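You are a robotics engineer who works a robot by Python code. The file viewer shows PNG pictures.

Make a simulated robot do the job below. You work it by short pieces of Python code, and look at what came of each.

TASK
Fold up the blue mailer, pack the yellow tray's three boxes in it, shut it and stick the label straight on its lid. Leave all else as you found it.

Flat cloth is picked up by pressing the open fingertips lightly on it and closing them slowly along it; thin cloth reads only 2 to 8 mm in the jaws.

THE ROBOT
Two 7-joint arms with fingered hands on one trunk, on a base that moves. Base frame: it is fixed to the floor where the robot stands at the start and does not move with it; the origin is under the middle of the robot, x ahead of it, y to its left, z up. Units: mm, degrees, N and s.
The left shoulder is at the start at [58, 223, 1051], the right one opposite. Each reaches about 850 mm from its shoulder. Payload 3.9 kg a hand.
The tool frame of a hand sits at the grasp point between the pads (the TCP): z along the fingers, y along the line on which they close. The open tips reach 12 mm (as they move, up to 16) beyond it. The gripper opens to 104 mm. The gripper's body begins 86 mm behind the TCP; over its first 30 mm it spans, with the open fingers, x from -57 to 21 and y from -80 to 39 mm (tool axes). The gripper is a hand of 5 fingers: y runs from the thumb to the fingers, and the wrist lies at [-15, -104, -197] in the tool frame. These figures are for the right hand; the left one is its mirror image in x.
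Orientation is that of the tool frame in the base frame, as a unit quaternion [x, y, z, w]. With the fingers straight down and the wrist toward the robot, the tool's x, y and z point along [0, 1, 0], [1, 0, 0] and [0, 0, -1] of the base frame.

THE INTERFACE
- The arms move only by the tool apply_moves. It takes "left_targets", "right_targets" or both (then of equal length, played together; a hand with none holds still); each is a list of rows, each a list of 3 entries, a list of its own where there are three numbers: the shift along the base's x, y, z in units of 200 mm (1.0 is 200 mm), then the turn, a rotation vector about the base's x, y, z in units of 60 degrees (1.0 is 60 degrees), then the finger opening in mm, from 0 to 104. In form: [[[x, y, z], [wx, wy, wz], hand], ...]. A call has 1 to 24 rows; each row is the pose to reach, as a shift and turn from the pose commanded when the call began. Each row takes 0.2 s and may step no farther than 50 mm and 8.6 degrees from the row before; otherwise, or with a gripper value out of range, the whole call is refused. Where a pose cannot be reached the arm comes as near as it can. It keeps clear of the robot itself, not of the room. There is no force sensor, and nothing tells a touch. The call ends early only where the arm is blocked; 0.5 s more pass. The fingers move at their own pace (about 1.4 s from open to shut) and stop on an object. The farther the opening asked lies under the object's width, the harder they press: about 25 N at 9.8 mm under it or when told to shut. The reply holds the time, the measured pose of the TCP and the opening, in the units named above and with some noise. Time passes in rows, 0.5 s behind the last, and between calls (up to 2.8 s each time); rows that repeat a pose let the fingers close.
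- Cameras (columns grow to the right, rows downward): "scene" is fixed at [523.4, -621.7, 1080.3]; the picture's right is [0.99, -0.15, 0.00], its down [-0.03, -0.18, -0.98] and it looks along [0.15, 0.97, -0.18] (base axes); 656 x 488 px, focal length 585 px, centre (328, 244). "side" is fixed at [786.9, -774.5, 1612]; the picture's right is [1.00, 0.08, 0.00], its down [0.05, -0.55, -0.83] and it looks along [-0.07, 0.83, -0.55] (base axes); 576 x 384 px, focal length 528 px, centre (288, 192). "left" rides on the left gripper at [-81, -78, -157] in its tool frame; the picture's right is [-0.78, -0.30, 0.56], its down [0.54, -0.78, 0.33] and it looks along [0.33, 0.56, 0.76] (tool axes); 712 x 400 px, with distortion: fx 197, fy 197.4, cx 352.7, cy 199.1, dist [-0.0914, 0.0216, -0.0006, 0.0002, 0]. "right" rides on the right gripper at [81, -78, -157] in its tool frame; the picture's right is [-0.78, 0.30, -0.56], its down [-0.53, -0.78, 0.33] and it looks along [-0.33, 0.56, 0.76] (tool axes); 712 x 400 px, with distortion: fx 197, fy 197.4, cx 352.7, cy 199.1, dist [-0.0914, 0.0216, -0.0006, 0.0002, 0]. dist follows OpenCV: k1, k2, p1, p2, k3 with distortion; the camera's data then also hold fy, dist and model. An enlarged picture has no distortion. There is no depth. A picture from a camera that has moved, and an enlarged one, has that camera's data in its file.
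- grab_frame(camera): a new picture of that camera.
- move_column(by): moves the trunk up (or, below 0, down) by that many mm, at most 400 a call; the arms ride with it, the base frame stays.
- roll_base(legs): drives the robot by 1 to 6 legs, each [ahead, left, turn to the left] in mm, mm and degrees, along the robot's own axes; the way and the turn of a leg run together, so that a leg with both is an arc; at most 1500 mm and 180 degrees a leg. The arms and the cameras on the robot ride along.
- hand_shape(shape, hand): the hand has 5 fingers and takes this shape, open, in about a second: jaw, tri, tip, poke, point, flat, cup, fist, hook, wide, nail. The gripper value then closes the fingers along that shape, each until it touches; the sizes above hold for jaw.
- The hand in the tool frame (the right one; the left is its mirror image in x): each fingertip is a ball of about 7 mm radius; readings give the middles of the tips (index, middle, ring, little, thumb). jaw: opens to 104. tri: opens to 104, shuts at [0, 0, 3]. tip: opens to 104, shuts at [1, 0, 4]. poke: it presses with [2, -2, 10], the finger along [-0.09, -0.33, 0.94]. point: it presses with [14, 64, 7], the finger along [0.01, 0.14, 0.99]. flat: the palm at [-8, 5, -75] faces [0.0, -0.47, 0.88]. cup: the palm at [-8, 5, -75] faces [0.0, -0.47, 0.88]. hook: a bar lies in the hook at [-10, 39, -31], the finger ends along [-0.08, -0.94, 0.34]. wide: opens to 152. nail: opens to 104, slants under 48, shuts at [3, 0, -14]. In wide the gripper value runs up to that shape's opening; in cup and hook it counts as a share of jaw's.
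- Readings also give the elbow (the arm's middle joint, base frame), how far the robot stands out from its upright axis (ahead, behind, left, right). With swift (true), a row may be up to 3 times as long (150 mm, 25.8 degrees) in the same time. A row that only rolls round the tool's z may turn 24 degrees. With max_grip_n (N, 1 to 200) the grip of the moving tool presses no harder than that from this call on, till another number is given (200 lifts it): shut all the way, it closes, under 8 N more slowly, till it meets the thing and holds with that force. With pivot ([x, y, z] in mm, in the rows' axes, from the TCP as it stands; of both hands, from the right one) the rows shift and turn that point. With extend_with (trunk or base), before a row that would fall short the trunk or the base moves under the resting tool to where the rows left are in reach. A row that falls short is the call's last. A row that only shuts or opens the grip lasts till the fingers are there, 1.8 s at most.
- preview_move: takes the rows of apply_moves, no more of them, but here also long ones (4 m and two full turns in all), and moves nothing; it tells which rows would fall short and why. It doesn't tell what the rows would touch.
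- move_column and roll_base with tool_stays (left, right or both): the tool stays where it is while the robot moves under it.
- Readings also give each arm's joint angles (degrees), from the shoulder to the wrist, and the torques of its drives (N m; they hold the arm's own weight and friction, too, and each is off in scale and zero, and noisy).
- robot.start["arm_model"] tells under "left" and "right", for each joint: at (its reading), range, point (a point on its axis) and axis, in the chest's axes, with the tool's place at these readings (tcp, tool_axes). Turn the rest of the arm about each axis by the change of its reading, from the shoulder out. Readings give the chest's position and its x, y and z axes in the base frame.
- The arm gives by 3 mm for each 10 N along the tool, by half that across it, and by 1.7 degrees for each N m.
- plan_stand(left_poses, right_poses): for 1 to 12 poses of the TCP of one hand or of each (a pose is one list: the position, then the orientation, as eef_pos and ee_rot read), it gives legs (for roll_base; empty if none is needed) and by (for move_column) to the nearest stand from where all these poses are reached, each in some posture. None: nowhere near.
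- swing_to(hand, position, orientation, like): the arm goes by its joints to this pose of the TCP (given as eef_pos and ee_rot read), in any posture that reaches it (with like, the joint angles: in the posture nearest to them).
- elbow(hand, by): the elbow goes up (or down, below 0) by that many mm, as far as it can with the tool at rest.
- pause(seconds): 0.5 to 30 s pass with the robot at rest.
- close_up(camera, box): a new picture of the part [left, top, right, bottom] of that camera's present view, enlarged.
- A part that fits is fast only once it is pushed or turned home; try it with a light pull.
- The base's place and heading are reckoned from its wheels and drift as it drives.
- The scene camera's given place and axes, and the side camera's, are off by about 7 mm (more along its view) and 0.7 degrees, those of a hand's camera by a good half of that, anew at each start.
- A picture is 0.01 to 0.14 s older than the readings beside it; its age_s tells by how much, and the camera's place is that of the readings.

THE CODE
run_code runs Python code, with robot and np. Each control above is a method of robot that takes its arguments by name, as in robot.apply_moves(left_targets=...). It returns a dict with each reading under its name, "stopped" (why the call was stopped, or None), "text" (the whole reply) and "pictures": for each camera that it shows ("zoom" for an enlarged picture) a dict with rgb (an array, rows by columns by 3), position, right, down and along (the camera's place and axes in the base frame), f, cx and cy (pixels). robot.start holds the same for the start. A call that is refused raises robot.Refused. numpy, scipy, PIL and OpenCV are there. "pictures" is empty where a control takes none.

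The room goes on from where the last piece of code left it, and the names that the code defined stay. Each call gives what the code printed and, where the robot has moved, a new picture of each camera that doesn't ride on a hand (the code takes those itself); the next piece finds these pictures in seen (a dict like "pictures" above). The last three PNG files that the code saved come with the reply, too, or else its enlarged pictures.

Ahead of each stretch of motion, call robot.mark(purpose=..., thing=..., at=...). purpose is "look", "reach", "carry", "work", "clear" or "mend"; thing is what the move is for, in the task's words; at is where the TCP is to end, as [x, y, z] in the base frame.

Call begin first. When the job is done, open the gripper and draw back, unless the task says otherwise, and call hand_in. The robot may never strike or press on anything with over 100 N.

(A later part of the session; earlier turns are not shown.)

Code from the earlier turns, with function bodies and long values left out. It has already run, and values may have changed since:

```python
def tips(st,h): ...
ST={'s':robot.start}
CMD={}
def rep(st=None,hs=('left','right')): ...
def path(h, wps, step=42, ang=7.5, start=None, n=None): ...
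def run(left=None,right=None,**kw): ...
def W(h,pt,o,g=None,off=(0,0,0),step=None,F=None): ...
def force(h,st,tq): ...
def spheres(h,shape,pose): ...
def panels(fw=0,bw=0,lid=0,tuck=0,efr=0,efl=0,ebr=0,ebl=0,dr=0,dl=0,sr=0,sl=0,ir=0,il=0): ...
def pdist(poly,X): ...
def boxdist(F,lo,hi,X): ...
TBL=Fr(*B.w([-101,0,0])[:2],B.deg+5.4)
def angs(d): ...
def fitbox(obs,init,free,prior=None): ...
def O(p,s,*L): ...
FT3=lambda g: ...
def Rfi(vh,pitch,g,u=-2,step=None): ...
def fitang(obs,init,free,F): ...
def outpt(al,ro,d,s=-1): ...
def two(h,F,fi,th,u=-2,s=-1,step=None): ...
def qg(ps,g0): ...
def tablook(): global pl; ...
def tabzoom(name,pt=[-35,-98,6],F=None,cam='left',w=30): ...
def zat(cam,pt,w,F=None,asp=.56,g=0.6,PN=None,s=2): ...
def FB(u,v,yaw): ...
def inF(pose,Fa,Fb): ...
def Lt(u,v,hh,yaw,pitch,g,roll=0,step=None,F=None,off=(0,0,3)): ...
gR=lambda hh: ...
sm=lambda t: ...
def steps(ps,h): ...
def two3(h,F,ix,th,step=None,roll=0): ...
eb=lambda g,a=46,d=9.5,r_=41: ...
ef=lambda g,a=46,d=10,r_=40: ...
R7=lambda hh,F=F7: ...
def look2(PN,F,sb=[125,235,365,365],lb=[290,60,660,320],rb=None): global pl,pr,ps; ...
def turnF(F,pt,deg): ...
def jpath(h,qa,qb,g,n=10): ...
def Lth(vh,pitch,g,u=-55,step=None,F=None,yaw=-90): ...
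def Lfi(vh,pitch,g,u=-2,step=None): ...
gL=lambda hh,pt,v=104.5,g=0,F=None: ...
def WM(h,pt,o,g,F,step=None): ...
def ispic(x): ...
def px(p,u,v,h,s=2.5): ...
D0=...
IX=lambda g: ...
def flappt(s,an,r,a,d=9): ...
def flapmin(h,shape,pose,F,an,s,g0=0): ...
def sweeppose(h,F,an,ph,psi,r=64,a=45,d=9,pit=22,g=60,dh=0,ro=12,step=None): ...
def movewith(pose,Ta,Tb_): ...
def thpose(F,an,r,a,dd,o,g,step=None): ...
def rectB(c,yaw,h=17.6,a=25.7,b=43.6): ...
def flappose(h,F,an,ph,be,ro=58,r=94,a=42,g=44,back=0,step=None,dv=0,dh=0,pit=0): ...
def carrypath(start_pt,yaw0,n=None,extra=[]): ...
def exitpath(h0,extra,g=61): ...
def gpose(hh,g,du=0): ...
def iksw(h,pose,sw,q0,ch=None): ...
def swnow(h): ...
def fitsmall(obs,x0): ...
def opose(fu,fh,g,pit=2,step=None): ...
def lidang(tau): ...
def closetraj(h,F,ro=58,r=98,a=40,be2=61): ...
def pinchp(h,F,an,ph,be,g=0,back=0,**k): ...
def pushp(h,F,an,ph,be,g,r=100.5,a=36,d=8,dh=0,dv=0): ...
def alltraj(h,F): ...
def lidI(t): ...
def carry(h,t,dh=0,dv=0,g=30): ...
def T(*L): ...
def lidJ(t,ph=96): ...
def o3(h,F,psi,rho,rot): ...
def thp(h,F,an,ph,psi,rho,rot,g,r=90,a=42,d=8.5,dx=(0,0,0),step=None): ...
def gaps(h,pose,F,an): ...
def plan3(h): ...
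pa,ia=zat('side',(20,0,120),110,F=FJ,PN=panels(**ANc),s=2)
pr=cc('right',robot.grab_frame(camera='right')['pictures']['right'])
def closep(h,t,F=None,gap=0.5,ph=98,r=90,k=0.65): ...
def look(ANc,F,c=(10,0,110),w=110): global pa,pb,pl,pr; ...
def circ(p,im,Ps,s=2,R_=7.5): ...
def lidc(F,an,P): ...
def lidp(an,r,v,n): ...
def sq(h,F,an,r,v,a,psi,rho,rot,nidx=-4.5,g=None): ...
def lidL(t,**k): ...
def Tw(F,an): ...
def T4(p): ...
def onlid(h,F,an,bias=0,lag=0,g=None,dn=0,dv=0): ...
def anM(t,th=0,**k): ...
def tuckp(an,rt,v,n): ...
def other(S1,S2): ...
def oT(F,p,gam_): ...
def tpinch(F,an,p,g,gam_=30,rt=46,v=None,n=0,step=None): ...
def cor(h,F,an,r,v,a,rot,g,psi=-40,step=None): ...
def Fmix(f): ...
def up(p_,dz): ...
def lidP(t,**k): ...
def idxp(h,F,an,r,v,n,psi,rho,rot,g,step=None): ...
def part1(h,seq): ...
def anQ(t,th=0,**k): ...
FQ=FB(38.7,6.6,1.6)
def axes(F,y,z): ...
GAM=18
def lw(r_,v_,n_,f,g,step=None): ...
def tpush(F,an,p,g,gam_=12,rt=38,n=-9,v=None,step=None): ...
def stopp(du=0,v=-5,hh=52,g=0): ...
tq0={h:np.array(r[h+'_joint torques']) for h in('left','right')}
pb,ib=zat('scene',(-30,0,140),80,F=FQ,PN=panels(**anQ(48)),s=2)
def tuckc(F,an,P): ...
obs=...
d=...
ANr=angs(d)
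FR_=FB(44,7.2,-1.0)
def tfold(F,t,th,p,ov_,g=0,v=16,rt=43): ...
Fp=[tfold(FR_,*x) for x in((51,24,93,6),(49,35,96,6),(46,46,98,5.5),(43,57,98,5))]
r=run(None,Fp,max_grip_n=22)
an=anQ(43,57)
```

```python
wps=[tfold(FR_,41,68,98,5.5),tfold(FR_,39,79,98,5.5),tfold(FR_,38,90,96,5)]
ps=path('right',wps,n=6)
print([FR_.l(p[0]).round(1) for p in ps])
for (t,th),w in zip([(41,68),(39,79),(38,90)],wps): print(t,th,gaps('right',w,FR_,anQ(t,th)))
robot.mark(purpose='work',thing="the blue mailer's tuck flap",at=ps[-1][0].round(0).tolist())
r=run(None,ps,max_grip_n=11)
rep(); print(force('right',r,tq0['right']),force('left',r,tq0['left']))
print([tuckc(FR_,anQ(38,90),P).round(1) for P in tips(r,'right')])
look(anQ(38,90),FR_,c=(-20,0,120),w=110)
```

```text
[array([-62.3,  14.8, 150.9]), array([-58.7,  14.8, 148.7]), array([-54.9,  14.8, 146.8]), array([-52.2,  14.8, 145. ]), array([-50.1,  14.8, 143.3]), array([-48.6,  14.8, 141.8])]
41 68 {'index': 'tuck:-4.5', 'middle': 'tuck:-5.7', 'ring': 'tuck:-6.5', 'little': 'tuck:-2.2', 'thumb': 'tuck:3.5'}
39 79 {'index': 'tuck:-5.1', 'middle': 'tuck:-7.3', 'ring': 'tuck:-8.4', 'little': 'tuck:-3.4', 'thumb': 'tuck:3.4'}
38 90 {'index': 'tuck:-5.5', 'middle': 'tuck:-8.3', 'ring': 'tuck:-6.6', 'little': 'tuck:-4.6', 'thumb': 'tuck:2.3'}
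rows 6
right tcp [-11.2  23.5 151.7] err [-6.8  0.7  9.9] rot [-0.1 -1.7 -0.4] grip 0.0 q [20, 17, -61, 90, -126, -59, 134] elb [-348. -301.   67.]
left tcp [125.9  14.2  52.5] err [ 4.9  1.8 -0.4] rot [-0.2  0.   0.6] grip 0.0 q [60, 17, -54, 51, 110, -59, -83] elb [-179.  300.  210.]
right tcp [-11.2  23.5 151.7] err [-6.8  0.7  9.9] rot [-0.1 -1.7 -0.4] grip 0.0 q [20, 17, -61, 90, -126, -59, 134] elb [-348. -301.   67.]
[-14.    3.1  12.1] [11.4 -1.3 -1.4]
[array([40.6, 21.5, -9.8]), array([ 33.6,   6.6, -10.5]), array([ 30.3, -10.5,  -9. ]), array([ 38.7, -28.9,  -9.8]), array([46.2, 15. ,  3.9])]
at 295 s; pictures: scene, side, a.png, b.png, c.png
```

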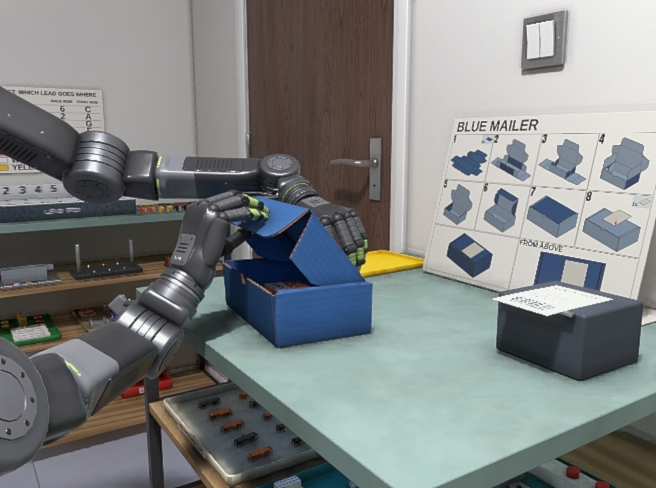

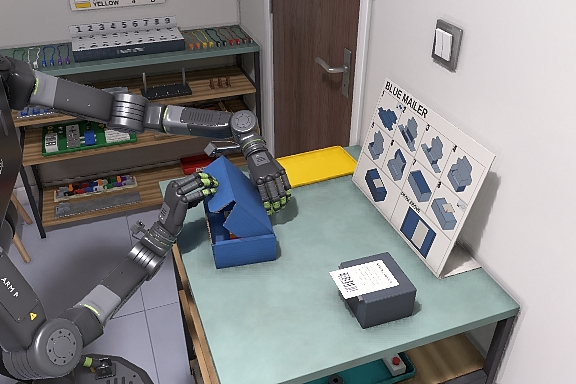

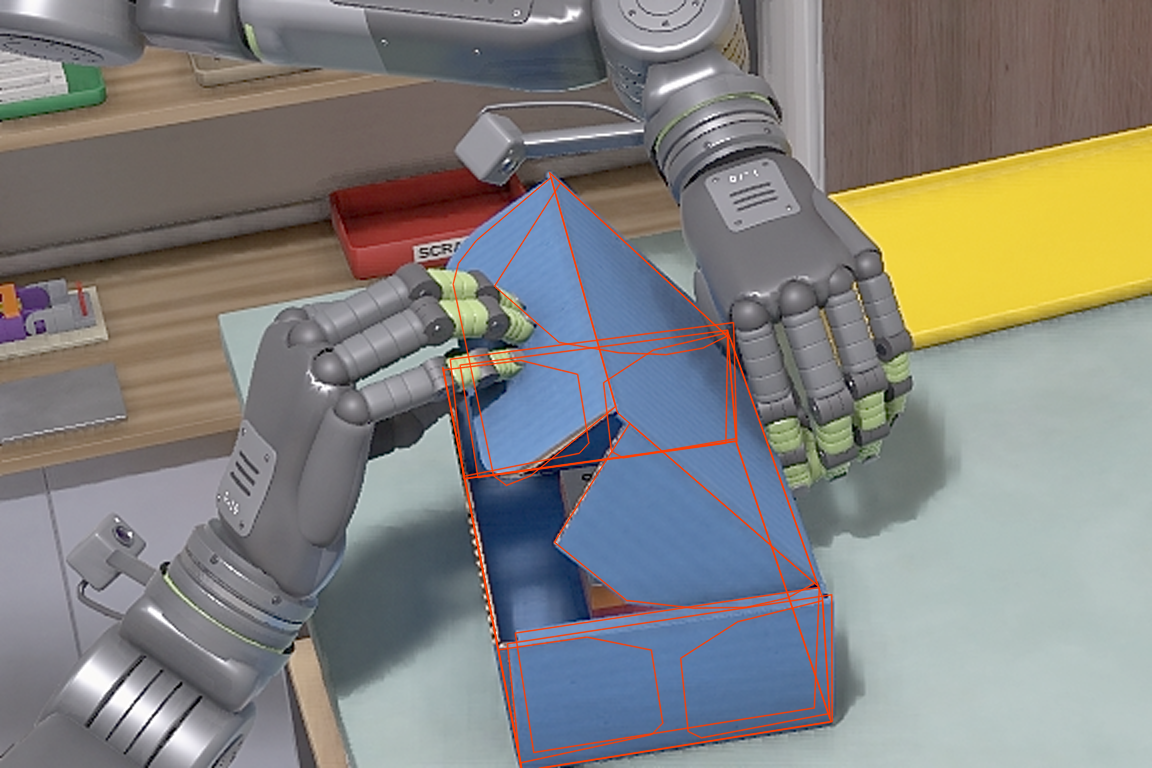

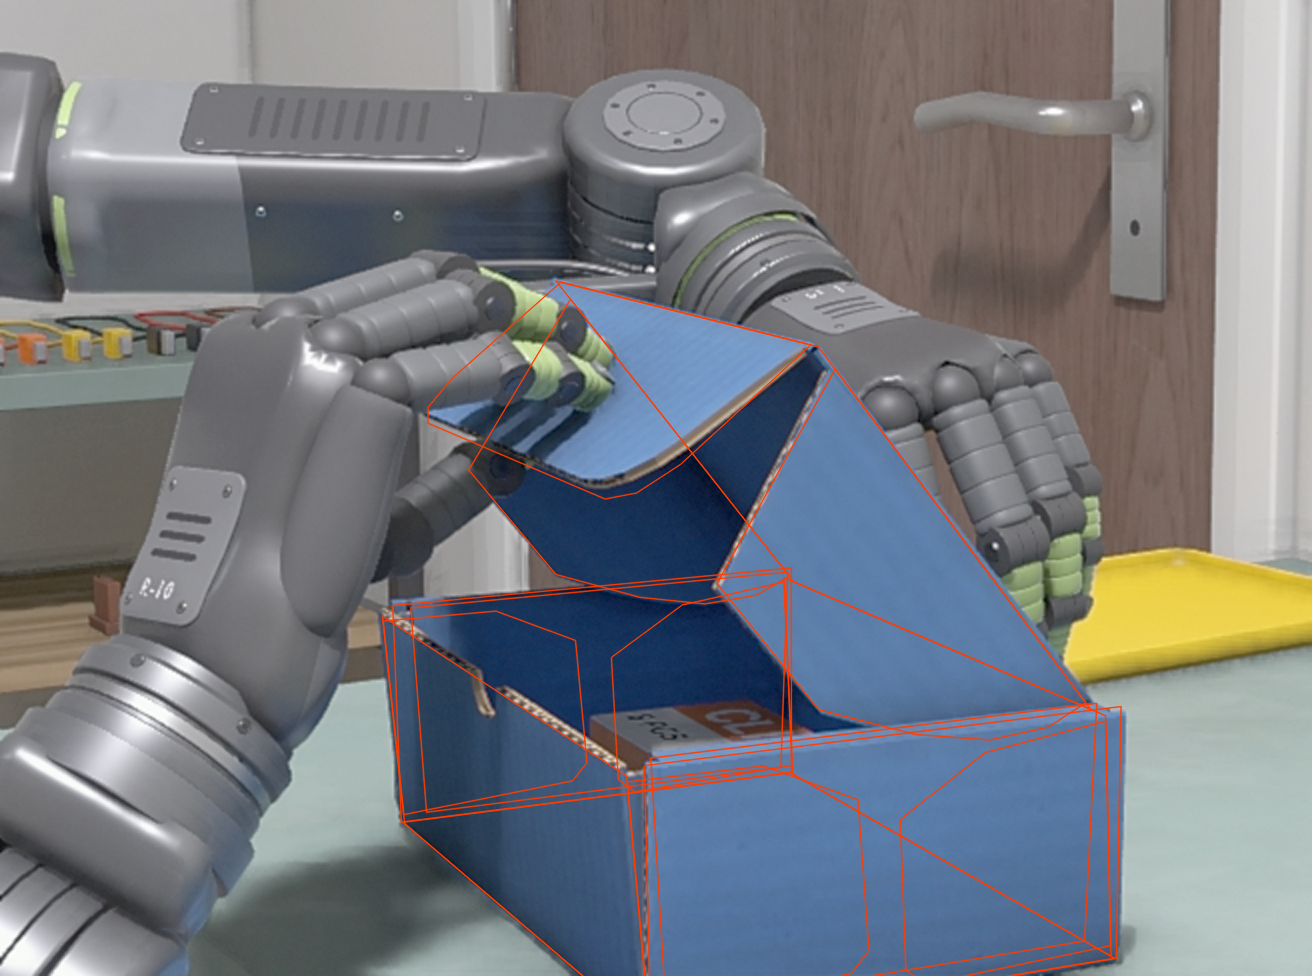

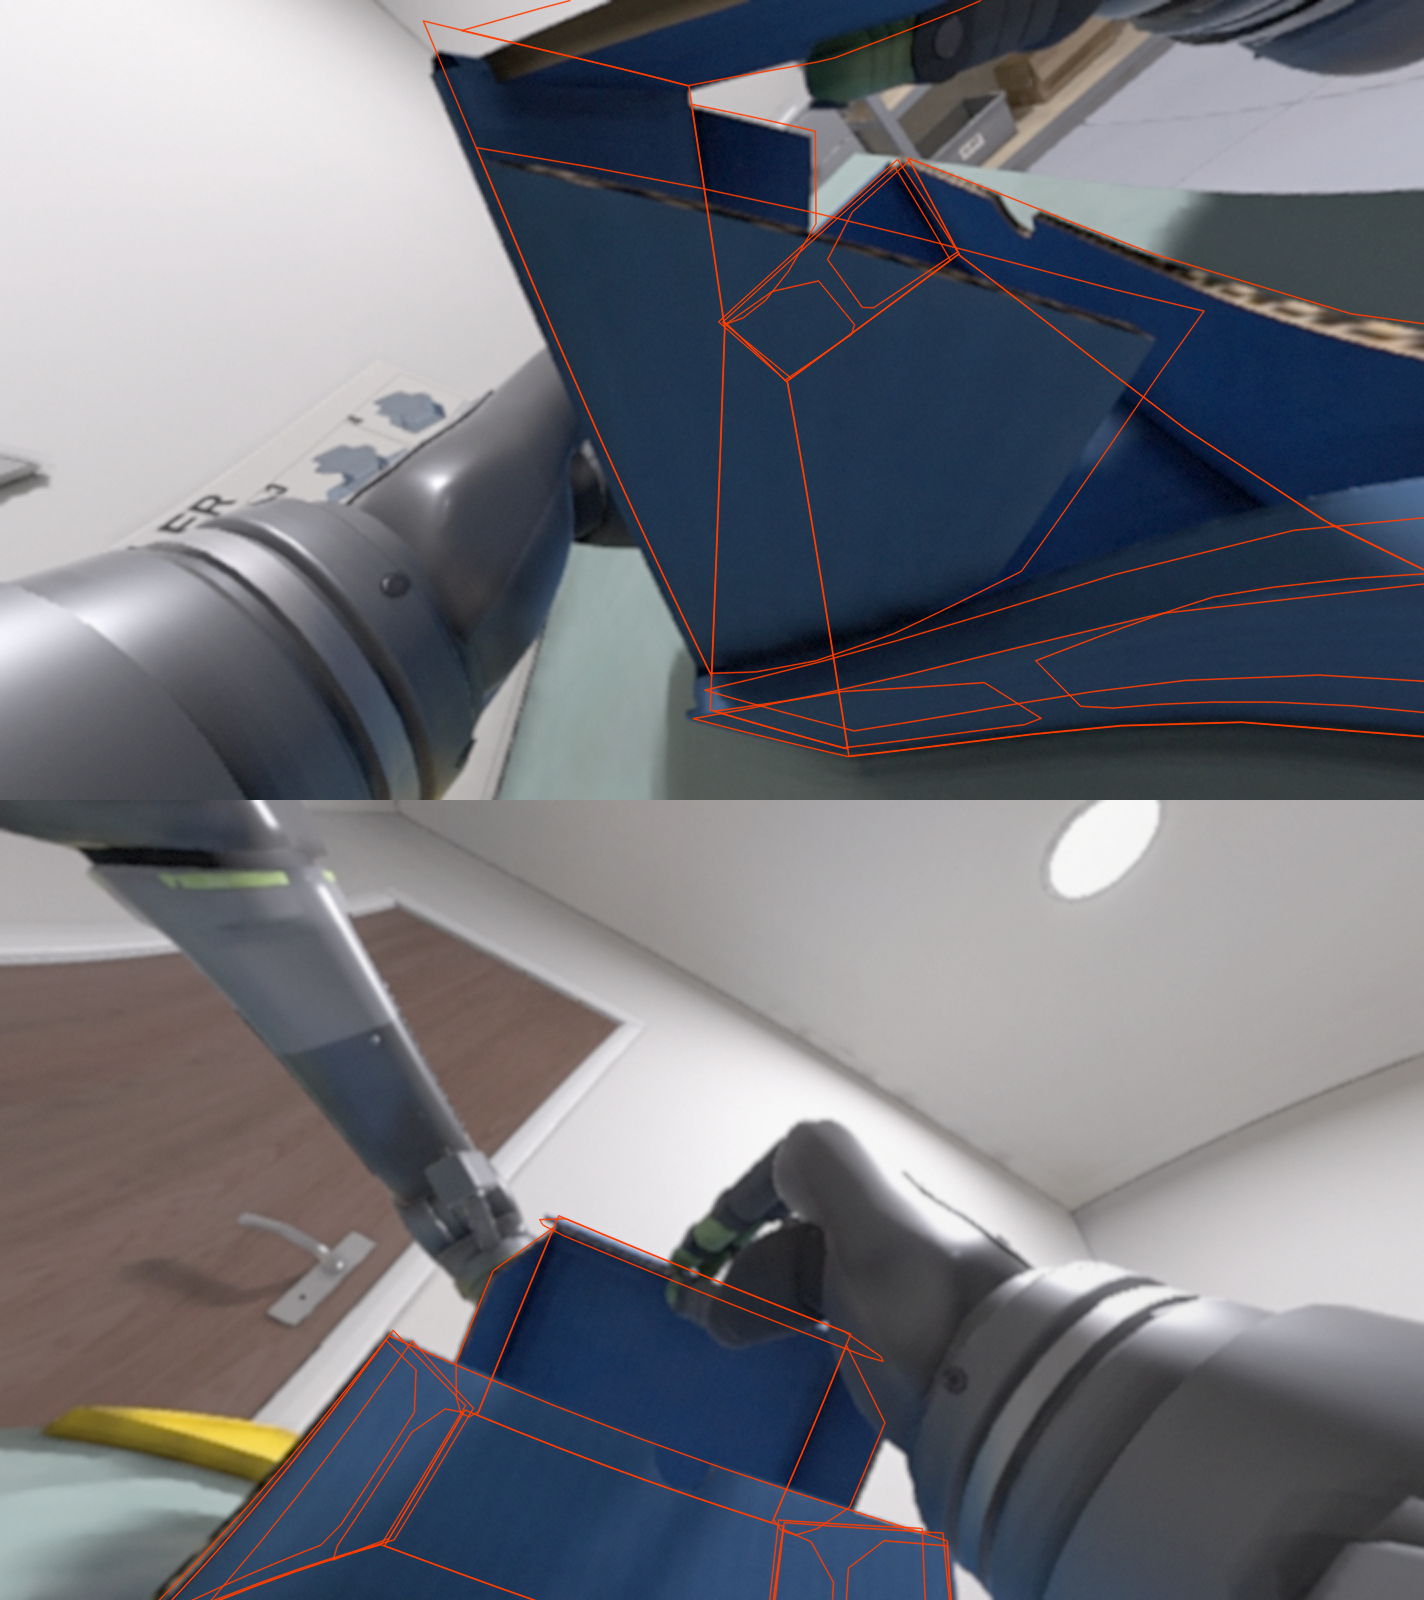

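```python
def tp2(t,th,p,g,rt,Fn,gam_,v=6.5,n=-7.5,F=None):
    F=F or FR_
    an=anQ(t,th); P=tuckp(an,rt,v,n); dvec=np.array([64.5,v,66])-P; dvec/=np.linalg.norm(dvec)
    return W('right',P+dvec*Fn*0.62-[0,0,2.5],oT(F,p,gam_),g,FT3(g),F=F)
def tipm(pose):
    g=pose[2]; f=g/104
    A=np.array([[6,7,4],[-11,7,4],[-27,8,0],[-42,10,-12],[0,-8,3]],float); Bq=np.array([[6,59,3],[-11,59,4],[-28,60,0],[-43,57,-19],[0,-60,2]],float)
    return pose[0]+(A+(Bq-A)*f)@pose[1].T
print(np.array(ST['s']['right_fingertips']).round(1))
print([FR_.l(P).round(1) for P in tips(ST['s'],'left')])
print('cmd mid',FR_.l(tipm(CMD['right']+(0,))[1]),'meas mid',FR_.l(tips(ST['s'],'right')[1]))
PL=[(38,95,92,14,31.3,10,14),(39,99,84,34,29.7,10.5,10),(41,102,76,46,28,11,8),(44,104,68,46,26.5,12,7),(48,105,62,46,25,12.5,7),(54,106,60,46,24,13,7),(60,106,60,46,23.3,13,7),(65,106,60,46,22.7,13,7),(70,105,60,46,22.2,13,7)]
q=np.array(ST['s']['right_joint angles']); sw=swnow('right')
for a in PL:
    w=tp2(*a); w0=tp2(*a[:5],0,a[6]); w0=up(w0,2.5); an=anQ(a[0],a[1])
    q,e,s_,E=iksw('right',w,sw,q)
    S=spheres('right','jaw',w0)
    print(a[:4],'mid',FR_.l(tipm(w)[1]).round(1),'n',[round(tuckc(FR_,an,P)[2],1) for P in tipm(w0)],'tip',tuckp(an,62,0,-1.5).round(0)[[0,2]],gaps('right',w0,FR_,an),'tbl',round(min((boxdist(TBL,(0,-360,-25),(600,300,0),x[:,:3])-x[:,3]).min() for x in S.values())),q.round().astype(int).tolist(),round(e,1))
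```

```text
[[  5.1   2.1   4.1]
 [-10.9   6.3   4.3]
 [-28.2   6.7   1.8]
 [-42.8   3.2 -11.8]
 [ -1.8 -12.5   3.8]]
[array([75.6,  2.5, 49.7]), array([92.6,  7.1, 52.2]), array([108.7,   7.4,  58. ]), array([121. ,  14.2,  70.8]), array([82.3,  9.3, 51.1])]
cmd mid [-41.8   5.8 149.5] meas mid [-48.5   6.6 159. ]
(38, 95, 92, 14) mid [-38.8   6.5 148.8] n [np.float64(-10.1), np.float64(-7.3), np.float64(-8.0), np.float64(-14.9), np.float64(12.1)] tip [-62. 130.] {'index': 'tuck:2.2', 'middle': 'tuck:-0.5', 'ring': 'tuck:-1.3', 'little': 'tuck:6.6', 'thumb': 'tuck:0.5'} tbl 47 [22, 15, -65, 88, -115, -62, 124] 0.0
(39, 99, 84, 34) mid [-37.8   6.5 146. ] n [np.float64(-10.0), np.float64(-7.3), np.float64(-8.8), np.float64(-18.3), np.float64(18.9)] tip [-60. 125.] {'index': 'tuck:1.8', 'middle': 'tuck:-0.5', 'ring': 'tuck:-0.5', 'little': 'tuck:9.8', 'thumb': 'tuck:11.8'} tbl 61 [23, 15, -69, 93, -102, -64, 112] 0.0
(41, 102, 76, 46) mid [-38.4   6.5 142.3] n [np.float64(-10.0), np.float64(-7.4), np.float64(-9.3), np.float64(-21.1), np.float64(13.7)] tip [-59. 118.] {'index': 'tuck:1.6', 'middle': 'tuck:-0.6', 'ring': 'tuck:-0.0', 'little': 'tuck:12.5', 'thumb': 'front:12.1'} tbl 79 [23, 15, -71, 98, -90, -66, 102] 0.0
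(44, 104, 68, 46) mid [-40.3   6.5 136.9] n [np.float64(-9.9), np.float64(-7.4), np.float64(-9.6), np.float64(-22.5), np.float64(0.4)] tip [-60. 111.] {'index': 'tuck:1.4', 'middle': 'tuck:-0.6', 'ring': 'tuck:0.3', 'little': 'tuck:13.7', 'thumb': 'front:11.1'} tbl 81 [24, 16, -72, 104, -78, -68, 93] 0.0
(48, 105, 62, 46) mid [-43.8   6.5 130.2] n [np.float64(-10.0), np.float64(-7.5), np.float64(-9.5), np.float64(-22.6), np.float64(-11.3)] tip [-62. 101.] {'index': 'tuck:1.4', 'middle': 'tuck:-0.7', 'ring': 'tuck:0.2', 'little': 'tuck:13.7', 'thumb': 'front:10.1'} tbl 77 [25, 16, -72, 107, -69, -69, 88] 0.0
(54, 106, 60, 46) mid [-48.9   6.5 119.1] n [np.float64(-10.0), np.float64(-7.6), np.float64(-9.3), np.float64(-22.3), np.float64(-20.9)] tip [-63.  88.] {'index': 'tuck:1.3', 'middle': 'tuck:-0.7', 'ring': 'tuck:0.1', 'little': 'tuck:13.3', 'thumb': 'front:9.8'} tbl 66 [25, 17, -73, 108, -68, -70, 88] 0.0
(60, 106, 60, 46) mid [-53.7   6.5 107.6] n [np.float64(-10.0), np.float64(-7.6), np.float64(-9.2), np.float64(-21.9), np.float64(-27.1)] tip [-65.  74.] {'index': 'tuck:1.2', 'middle': 'tuck:-0.8', 'ring': 'tuck:0.1', 'little': 'tuck:12.9', 'thumb': 'front:14.6'} tbl 54 [24, 17, -74, 106, -69, -71, 90] 0.0
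(65, 106, 60, 46) mid [-56.8   6.5  97.7] n [np.float64(-10.0), np.float64(-7.6), np.float64(-9.1), np.float64(-21.4), np.float64(-32.1)] tip [-65.  63.] {'index': 'tuck:1.1', 'middle': 'tuck:-0.8', 'ring': 'tuck:0.0', 'little': 'tuck:12.4', 'thumb': 'front:18.7'} tbl 44 [24, 17, -75, 105, -71, -71, 91] 0.0
(70, 105, 60, 46) mid [-59.4   6.5  87.6] n [np.float64(-9.9), np.float64(-7.6), np.float64(-9.0), np.float64(-21.0), np.float64(-35.9)] tip [-65.  52.] {'index': 'tuck:1.0', 'middle': 'tuck:-0.9', 'ring': 'tuck:-0.0', 'little': 'tuck:12.0', 'thumb': 'front:22.2'} tbl 33 [23, 17, -76, 104, -72, -71, 93] 0.0
at 295 s; pictures: none, as the robot has not moved
```

```python
ps=path('right',[tp2(*PL[0]),tp2(*PL[1])],n=5)
gs=[p[2] for p in ps]; print(np.round(gs,1))
# fingers lag a little behind the arm at first, so that the tips never leave the tuck
ps=[(p[0],p[1],g) for p,g in zip(ps,[4.5,11,18.5,26,34])]
L0=CMD['left']; pl_=[(L0[0]+[0,0,dz]+FR_.R@[-0.04*dz,0,0],L0[1],0.) for dz in(5,9,11,11,11)]
print([FR_.l(tipm(p)[1]).round(1) for p in ps])
robot.mark(purpose='work',thing="the blue mailer's tuck flap",at=ps[-1][0].round(0).tolist())
r=run(pl_,ps,max_grip_n=26)
print(force('right',r,tq0['right']),force('left',r,tq0['left']))
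print(np.array(r['right_fingertips']).round(1))
print([tuckc(FR_,anQ(39,99),P).round(1) for P in tips(r,'right')])
print([FR_.l(P).round(1) for P in tips(r,'left')])
look(anQ(39,99),FR_,c=(-20,0,110),w=110)
```

```text
[ 6.  12.1 19.1 26.5 34. ]
[array([-39.8,   6.3, 148.7]), array([-38.9,   6.5, 148.5]), array([-38.5,   6.6, 148.2]), array([-38.1,   6.6, 147.3]), array([-37.8,   6.5, 146. ])]
rows 5
left tcp [122.7  13.9  64.8] err [2.2 1.6 0.9] rot [-0.   0.   0.2] grip 0.0 q [60, 19, -55, 53, 111, -58, -81] elb [-178.  308.  218.]
right tcp [ -5.7  25.4 125.6] err [-3.9  0.8  2.8] rot [-0.2 -0.6  0.2] grip 41.3 q [11, 9, -54, 94, -117, -52, 117] elb [-390. -261.   50.]
[-1.4  2.4  1.9] [ 3.1 -0.9 -0.8]
[[  6.7  25.1   3.7]
 [-10.8  29.    2.1]
 [-27.1  26.5  -1.2]
 [-41.8  26.2 -12.6]
 [  1.1 -28.5   2.6]]
[array([33.2, 24.7, -7.5]), array([29.1,  7.2, -8.7]), array([31.3, -9.4, -7.6]), array([ 36.6, -25.9, -14.3]), array([76.3, 18.8, 24.4])]
[array([73.3,  6.5, 62.2]), array([91.3,  4.1, 64.1]), array([105.5,   6.9,  70.3]), array([117.9,  13.5,  83.1]), array([81.4,  5. , 67.3])]
Traceback (most recent call last):
  File "code231", line 14, in <module>
    look(anQ(39,99),FR_,c=(-20,0,110),w=110)
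    ~~~~^^^^^^^^^^^^^^^^^^^^^^^^^^^^^^^^^^^^
  File "code198", line 15, in look
    pa,ia=zat('side',c,w,F=F,PN=panels(**ANc) if ANc else {},s=2)
          ~~~^^^^^^^^^^^^^^^^^^^^^^^^^^^^^^^^^^^^^^^^^^^^^^^^^^^^
  File "code100", line 5, in zat
    return p1,ov(p1,PN or {},s=s,g=g,F=F)
              ~~^^^^^^^^^^^^^^^^^^^^^^^^^
  File "code79", line 5, in ov
    return draw(p,PL(PN),F=F or F6,s=s,im=im,pts=pts)
                  ~~^^^^
TypeError: 'list' object is not callable
at 297 s; pictures: scene, side, 800_zoom.png
```

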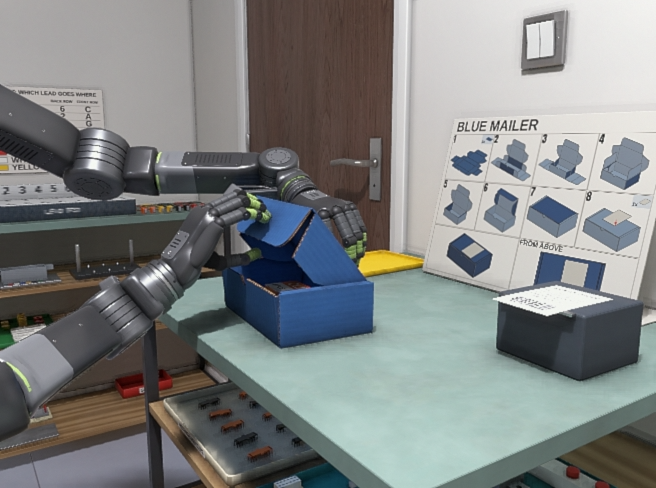

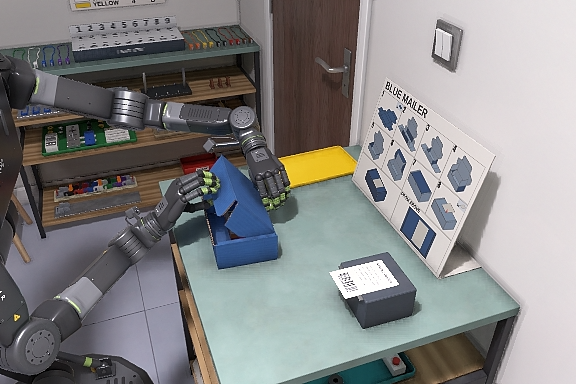

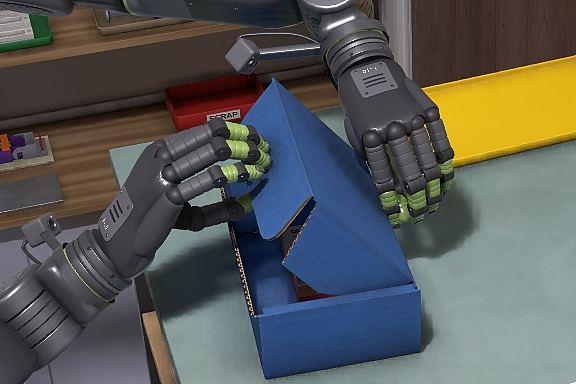

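```python
WPL=PL
PL=lambda PN:[np.vstack([p,p[:1]]) for p in PN.values()]
look(anQ(39,99),FR_,c=(-20,0,110),w=110)
```

```text
at 297 s; pictures: a.png, b.png, c.png
```

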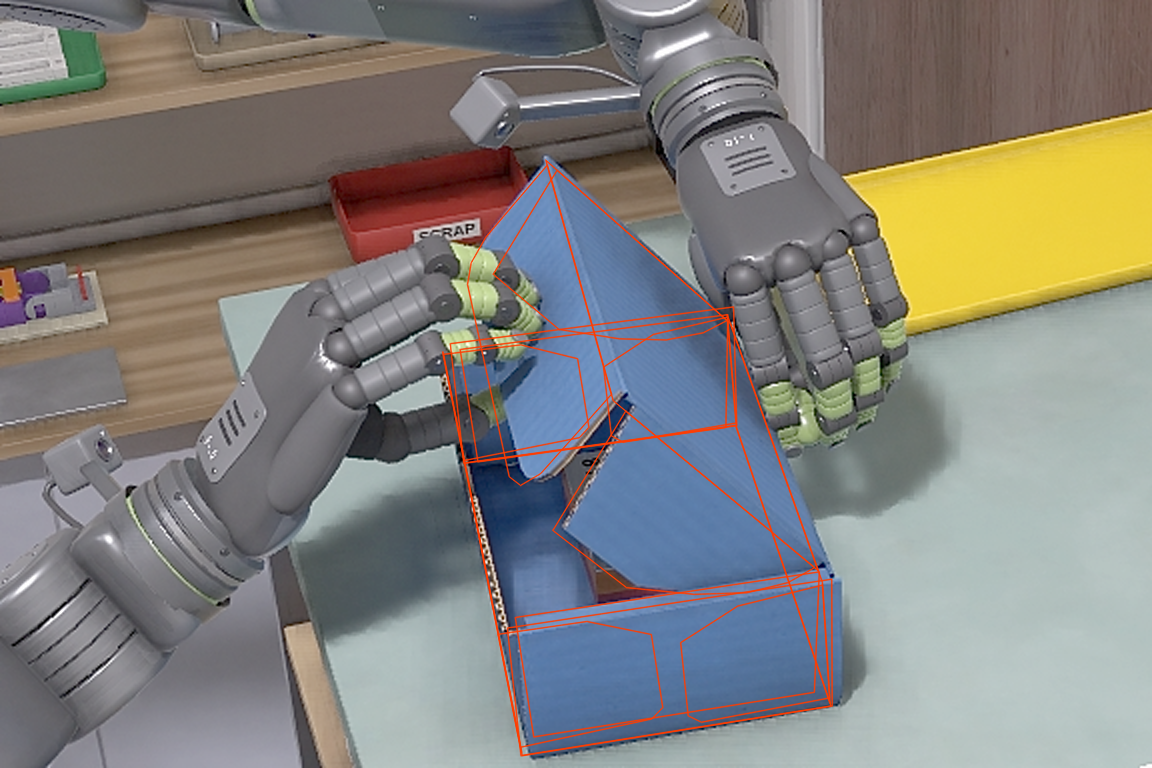

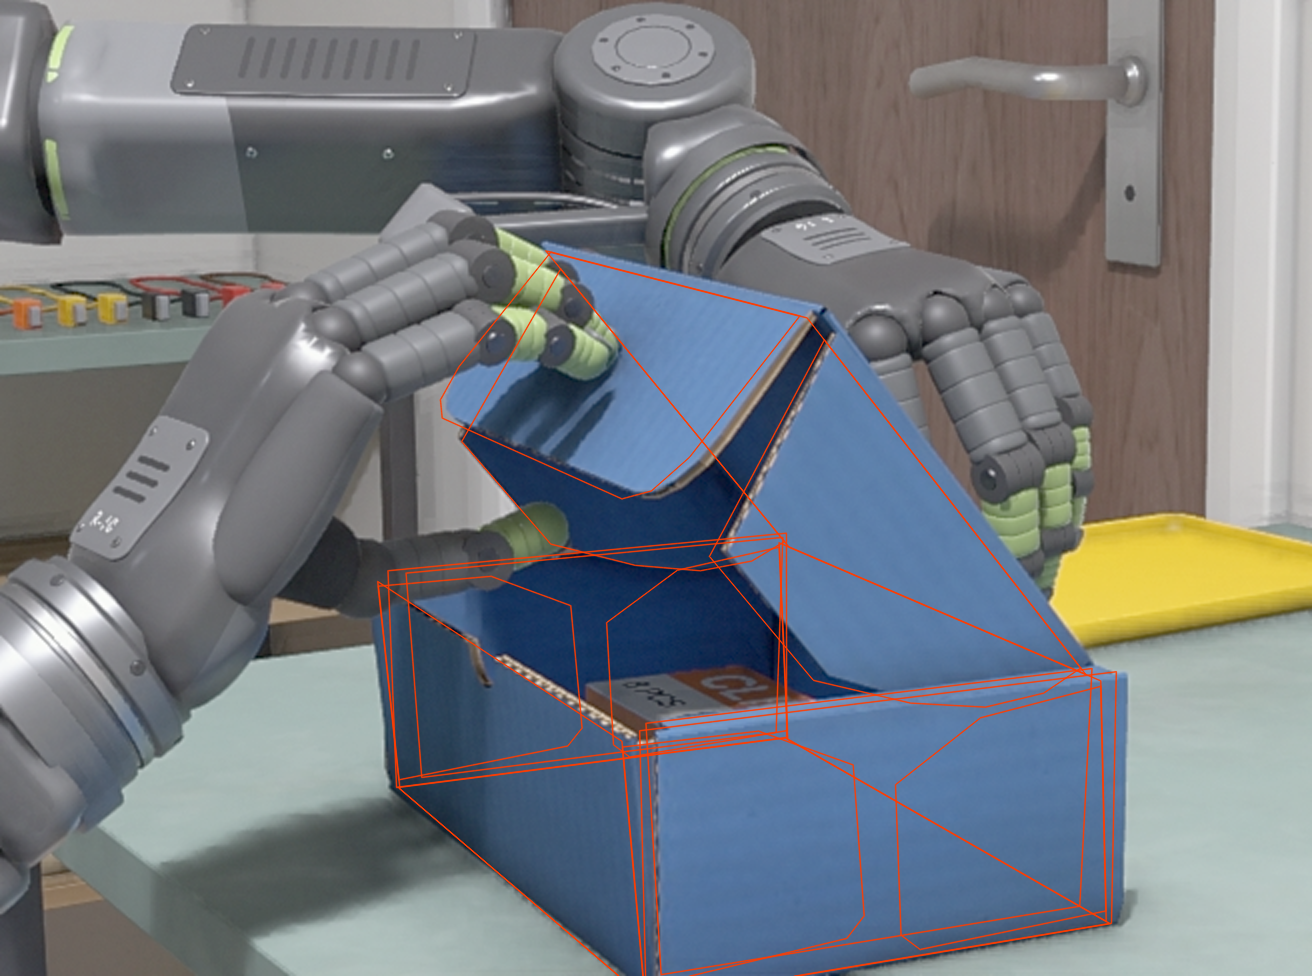

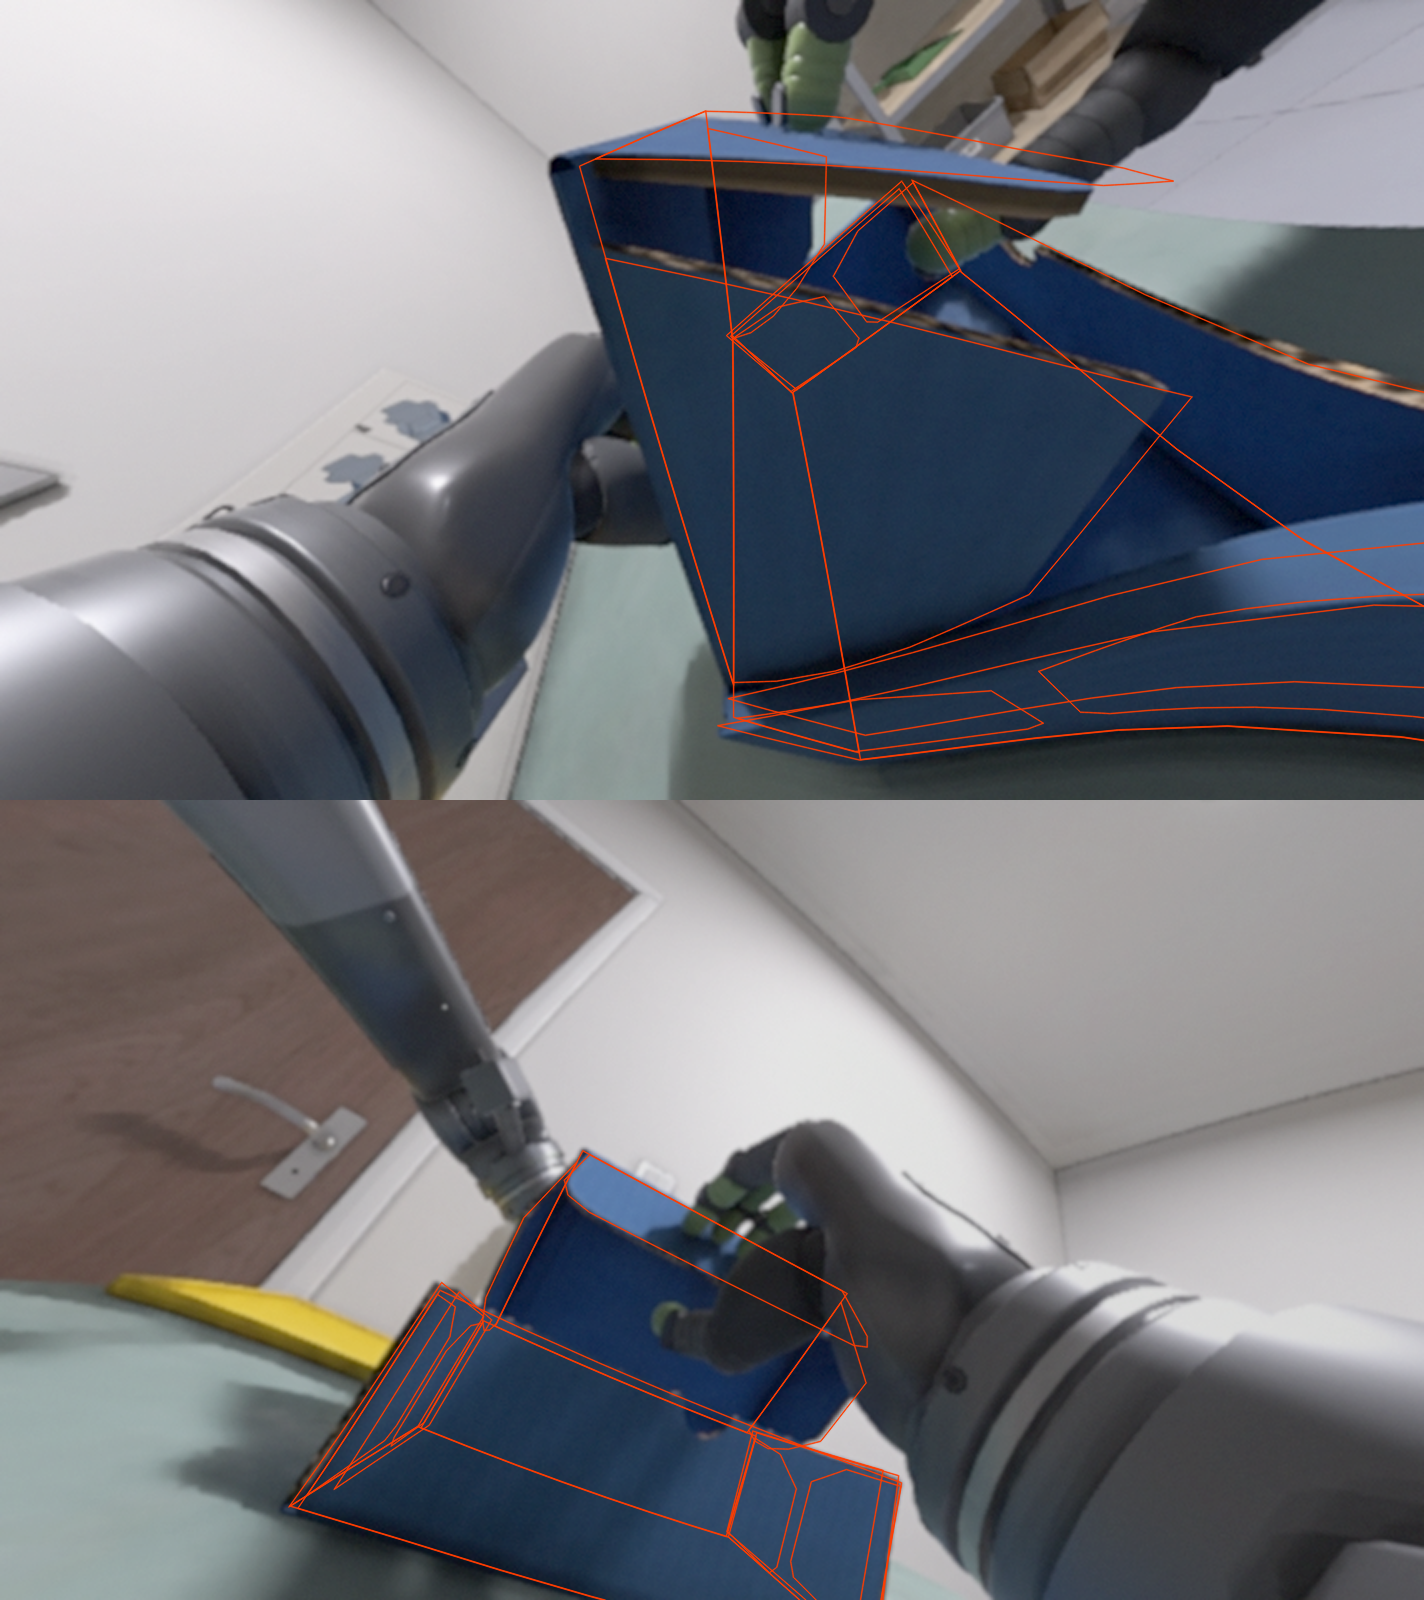

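```python
print(D0)
obs=O(pb,2,(1126,922,'outr',(67.5,-107.5,0)),(1128,675,'outr',(68,-177.5,0)),(822,306,'lid',(264.5,-97.5,0)),(543,243,'lid',(264.5,97.5,0)),(722,550,'dustr',(237,-156,1.5)),(650,497,'tuck',(327,-75,1.5)),(388,787,'floor',(-68,108,0)))
obs+=O(pa,2,(527,757,'outr',(-67.5,-107.5,0)),(840,703,'outr',(67.5,-107.5,0)),(841,578,'outr',(68,-177.5,0)),(547,156,'lid',(264.5,97.5,0)),(628,392,'lid',(264.5,-97.5,0)),(563,527,'dustr',(237,-156,1.5)))
obs+=O(pr,2,(288,1508-800,'floor',(-68,108,0)))
d=fitbox(obs,{**D0,'u':44,'v':7.2,'yaw':-1,**anQ(39,99)},['u','v','yaw','lid','tuck'])
```

```text
{'u': 25, 'v': 2, 'h': 0, 'yaw': 0, 'pitch': 0, 'roll': 0, 'fw': 85, 'bw': 85, 'lid': 0, 'tuck': 0, 'efr': 90, 'efl': 90, 'ebr': 90, 'ebl': 90, 'dr': 0, 'dl': 0, 'sr': 90, 'sl': 90, 'ir': 180, 'il': 180}
{'u': 45.1, 'v': 7.3, 'yaw': 0.4, 'lid': 36.1, 'tuck': 102.7} res [1.2 1.6 1.6 1.8 0.8 1.2 2.  1.2 0.3 1.  0.2 0.9 0.4 2.5]
at 297 s; pictures: none, as the robot has not moved
```

```python
FR2=FB(45.1,7.3,0.4); an=anQ(38.3,102.7)
print([tuckc(FR2,an,P).round(1) for P in tips(ST['s'],'right')])
print('cmd',[tuckc(FR2,an,P).round(1) for P in tipm(CMD['right']+(34,))])
def tp3(t,th,p,g,rt,ovt,gam_,v=8.3,n=-7.5):
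    an=anQ(t,th); P=tuckp(an,rt,v,n); dvec=np.array([64.5,v,66])-P; dvec/=np.linalg.norm(dvec)
    return W('right',P+dvec*ovt-[0,0,2.5],oT(FR_,p,gam_),g,FT3(g),F=FR2)
for ovt in(3,4,5,6):
    w=tp3(38.3,102.7,84,34,30,ovt,10); print(ovt,FR2.R.T@(w[0]-CMD['right'][0]))
WPL=[(41,104,76,42,28.5,5.3,8),(44,105,68,42,27,5.3,7),(48,106,62,42,25.5,5.3,7),(53,106,60,42,24.7,5.3,7),(58,106,60,42,24,5.3,7),(65,106,60,42,23.3,5.3,7),(70,105,60,42,22.8,5.3,7)]
for a in WPL:
    w=tp3(*a); w0=up(tp3(*a[:5],2.5,a[6]),2.5); w0=(w0[0],w0[1],a[3]+5); an=anQ(a[0],a[1])
    S=spheres('right','jaw',w0); X=FR2.l(S['thumb'][:,:3]); PN=panels(**an)
    print(a[:4],'mid',FR2.l(tipm(w)[1]).round(1),'thumb-front',round((pdist(PN['front'],X)-S['thumb'][:,3]-1.5).min(),1),'thumb-tuck',round((pdist(PN['tuck'],X)-S['thumb'][:,3]-1.5).min(),1),'tip',tuckp(an,62,0,-1.5).round(0)[[0,2]])
```

```text
[array([ 34.6,  25.7, -10. ]), array([ 30.8,   8.2, -11.3]), array([ 33.3,  -8.4, -10.5]), array([ 38.5, -24.7, -17.9]), array([79.4, 19.9, 19.5])]
cmd [array([35.1, 24.1, -4.3]), array([33.6,  7.3, -1.9]), array([33.6, -9.4, -3.6]), array([ 39.8, -26.4, -13.8]), array([76.3, 18.1, 22.3])]
3 [0.2 1.  1.6]
4 [0.9 1.  1. ]
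5 [1.7 1.  0.4]
6 [ 2.5  1.  -0.3]
(41, 104, 76, 42) mid [-39.2   8.3 142. ] thumb-front 10.0 thumb-tuck 17.6 tip [-58. 117.]
(44, 105, 68, 42) mid [-42.    8.3 137.4] thumb-front 9.9 thumb-tuck 15.1 tip [-59. 110.]
(48, 106, 62, 42) mid [-45.7   8.3 130.8] thumb-front 7.4 thumb-tuck 15.9 tip [-61. 101.]
(53, 106, 60, 42) mid [-50.7   8.3 121.7] thumb-front 6.2 thumb-tuck 18.2 tip [-63.  90.]
(58, 106, 60, 42) mid [-54.9   8.3 112.1] thumb-front 9.1 thumb-tuck 20.4 tip [-64.  79.]
(65, 106, 60, 42) mid [-59.5   8.3  97.9] thumb-front 14.8 thumb-tuck 24.2 tip [-65.  63.]
(70, 105, 60, 42) mid [-62.2   8.3  87.6] thumb-front 18.3 thumb-tuck 26.6 tip [-65.  52.]
at 297 s; pictures: none, as the robot has not moved
```

```python
WPL=[(41,103.5,76,40,30,3.3,8),(44.5,104,68,40,28.5,3.2,7),(50,104.5,61,40,26.5,3.0,7)]
ps=path('right',[tp3(*a) for a in WPL],n=6); ps=qg(ps,34); ps=[(p[0],p[1],g) for p,g in zip(ps,[37,40,40,40,40,40])]
print([FR2.l(tipm(p)[1]).round(1) for p in ps])
robot.mark(purpose='work',thing="the blue mailer's lid",at=ps[-1][0].round(0).tolist())
r=run(None,ps,max_grip_n=26)
print(force('right',r,tq0['right']),force('left',r,tq0['left']))
print(np.array(r['right_fingertips']).round(1))
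print([tuckc(FR2,anQ(50,104.5),P).round(1) for P in tips(r,'right')])
look(anQ(50,104.5),FR2,c=(-20,0,100),w=110)
```

```text
[array([-40.2,   8. , 144.2]), array([-41.6,   8.3, 142.6]), array([-43.2,   8.3, 140. ]), array([-45. ,   8.3, 137.4]), array([-47.5,   8.3, 133.3]), array([-50.9,   8.3, 127.6])]
rows 6
right tcp [-25.   25.6 110.7] err [-1.7 -0.4  4.1] rot [-0.  -0.3 -0.1] grip 39.5 q [2, 3, -48, 110, -82, -43, 77] elb [-443. -230.   44.]
[0.9 0.7 2.9] [ 3.7 -0.3 -1. ]
[[  6.2  26.9   3.4]
 [-11.4  23.9   3. ]
 [-28.1  28.4  -0.6]
 [-41.8  29.1 -11.2]
 [  0.  -28.3   3.3]]
[array([26. , 25. , -9.2]), array([29.2,  7.5, -8. ]), array([24.8, -9.6, -9.7]), array([ 23.8, -24.2, -18.8]), array([ 81.2,  19.5, -11.7])]
at 299 s; pictures: scene, side, a.png, b.png, c.png
```

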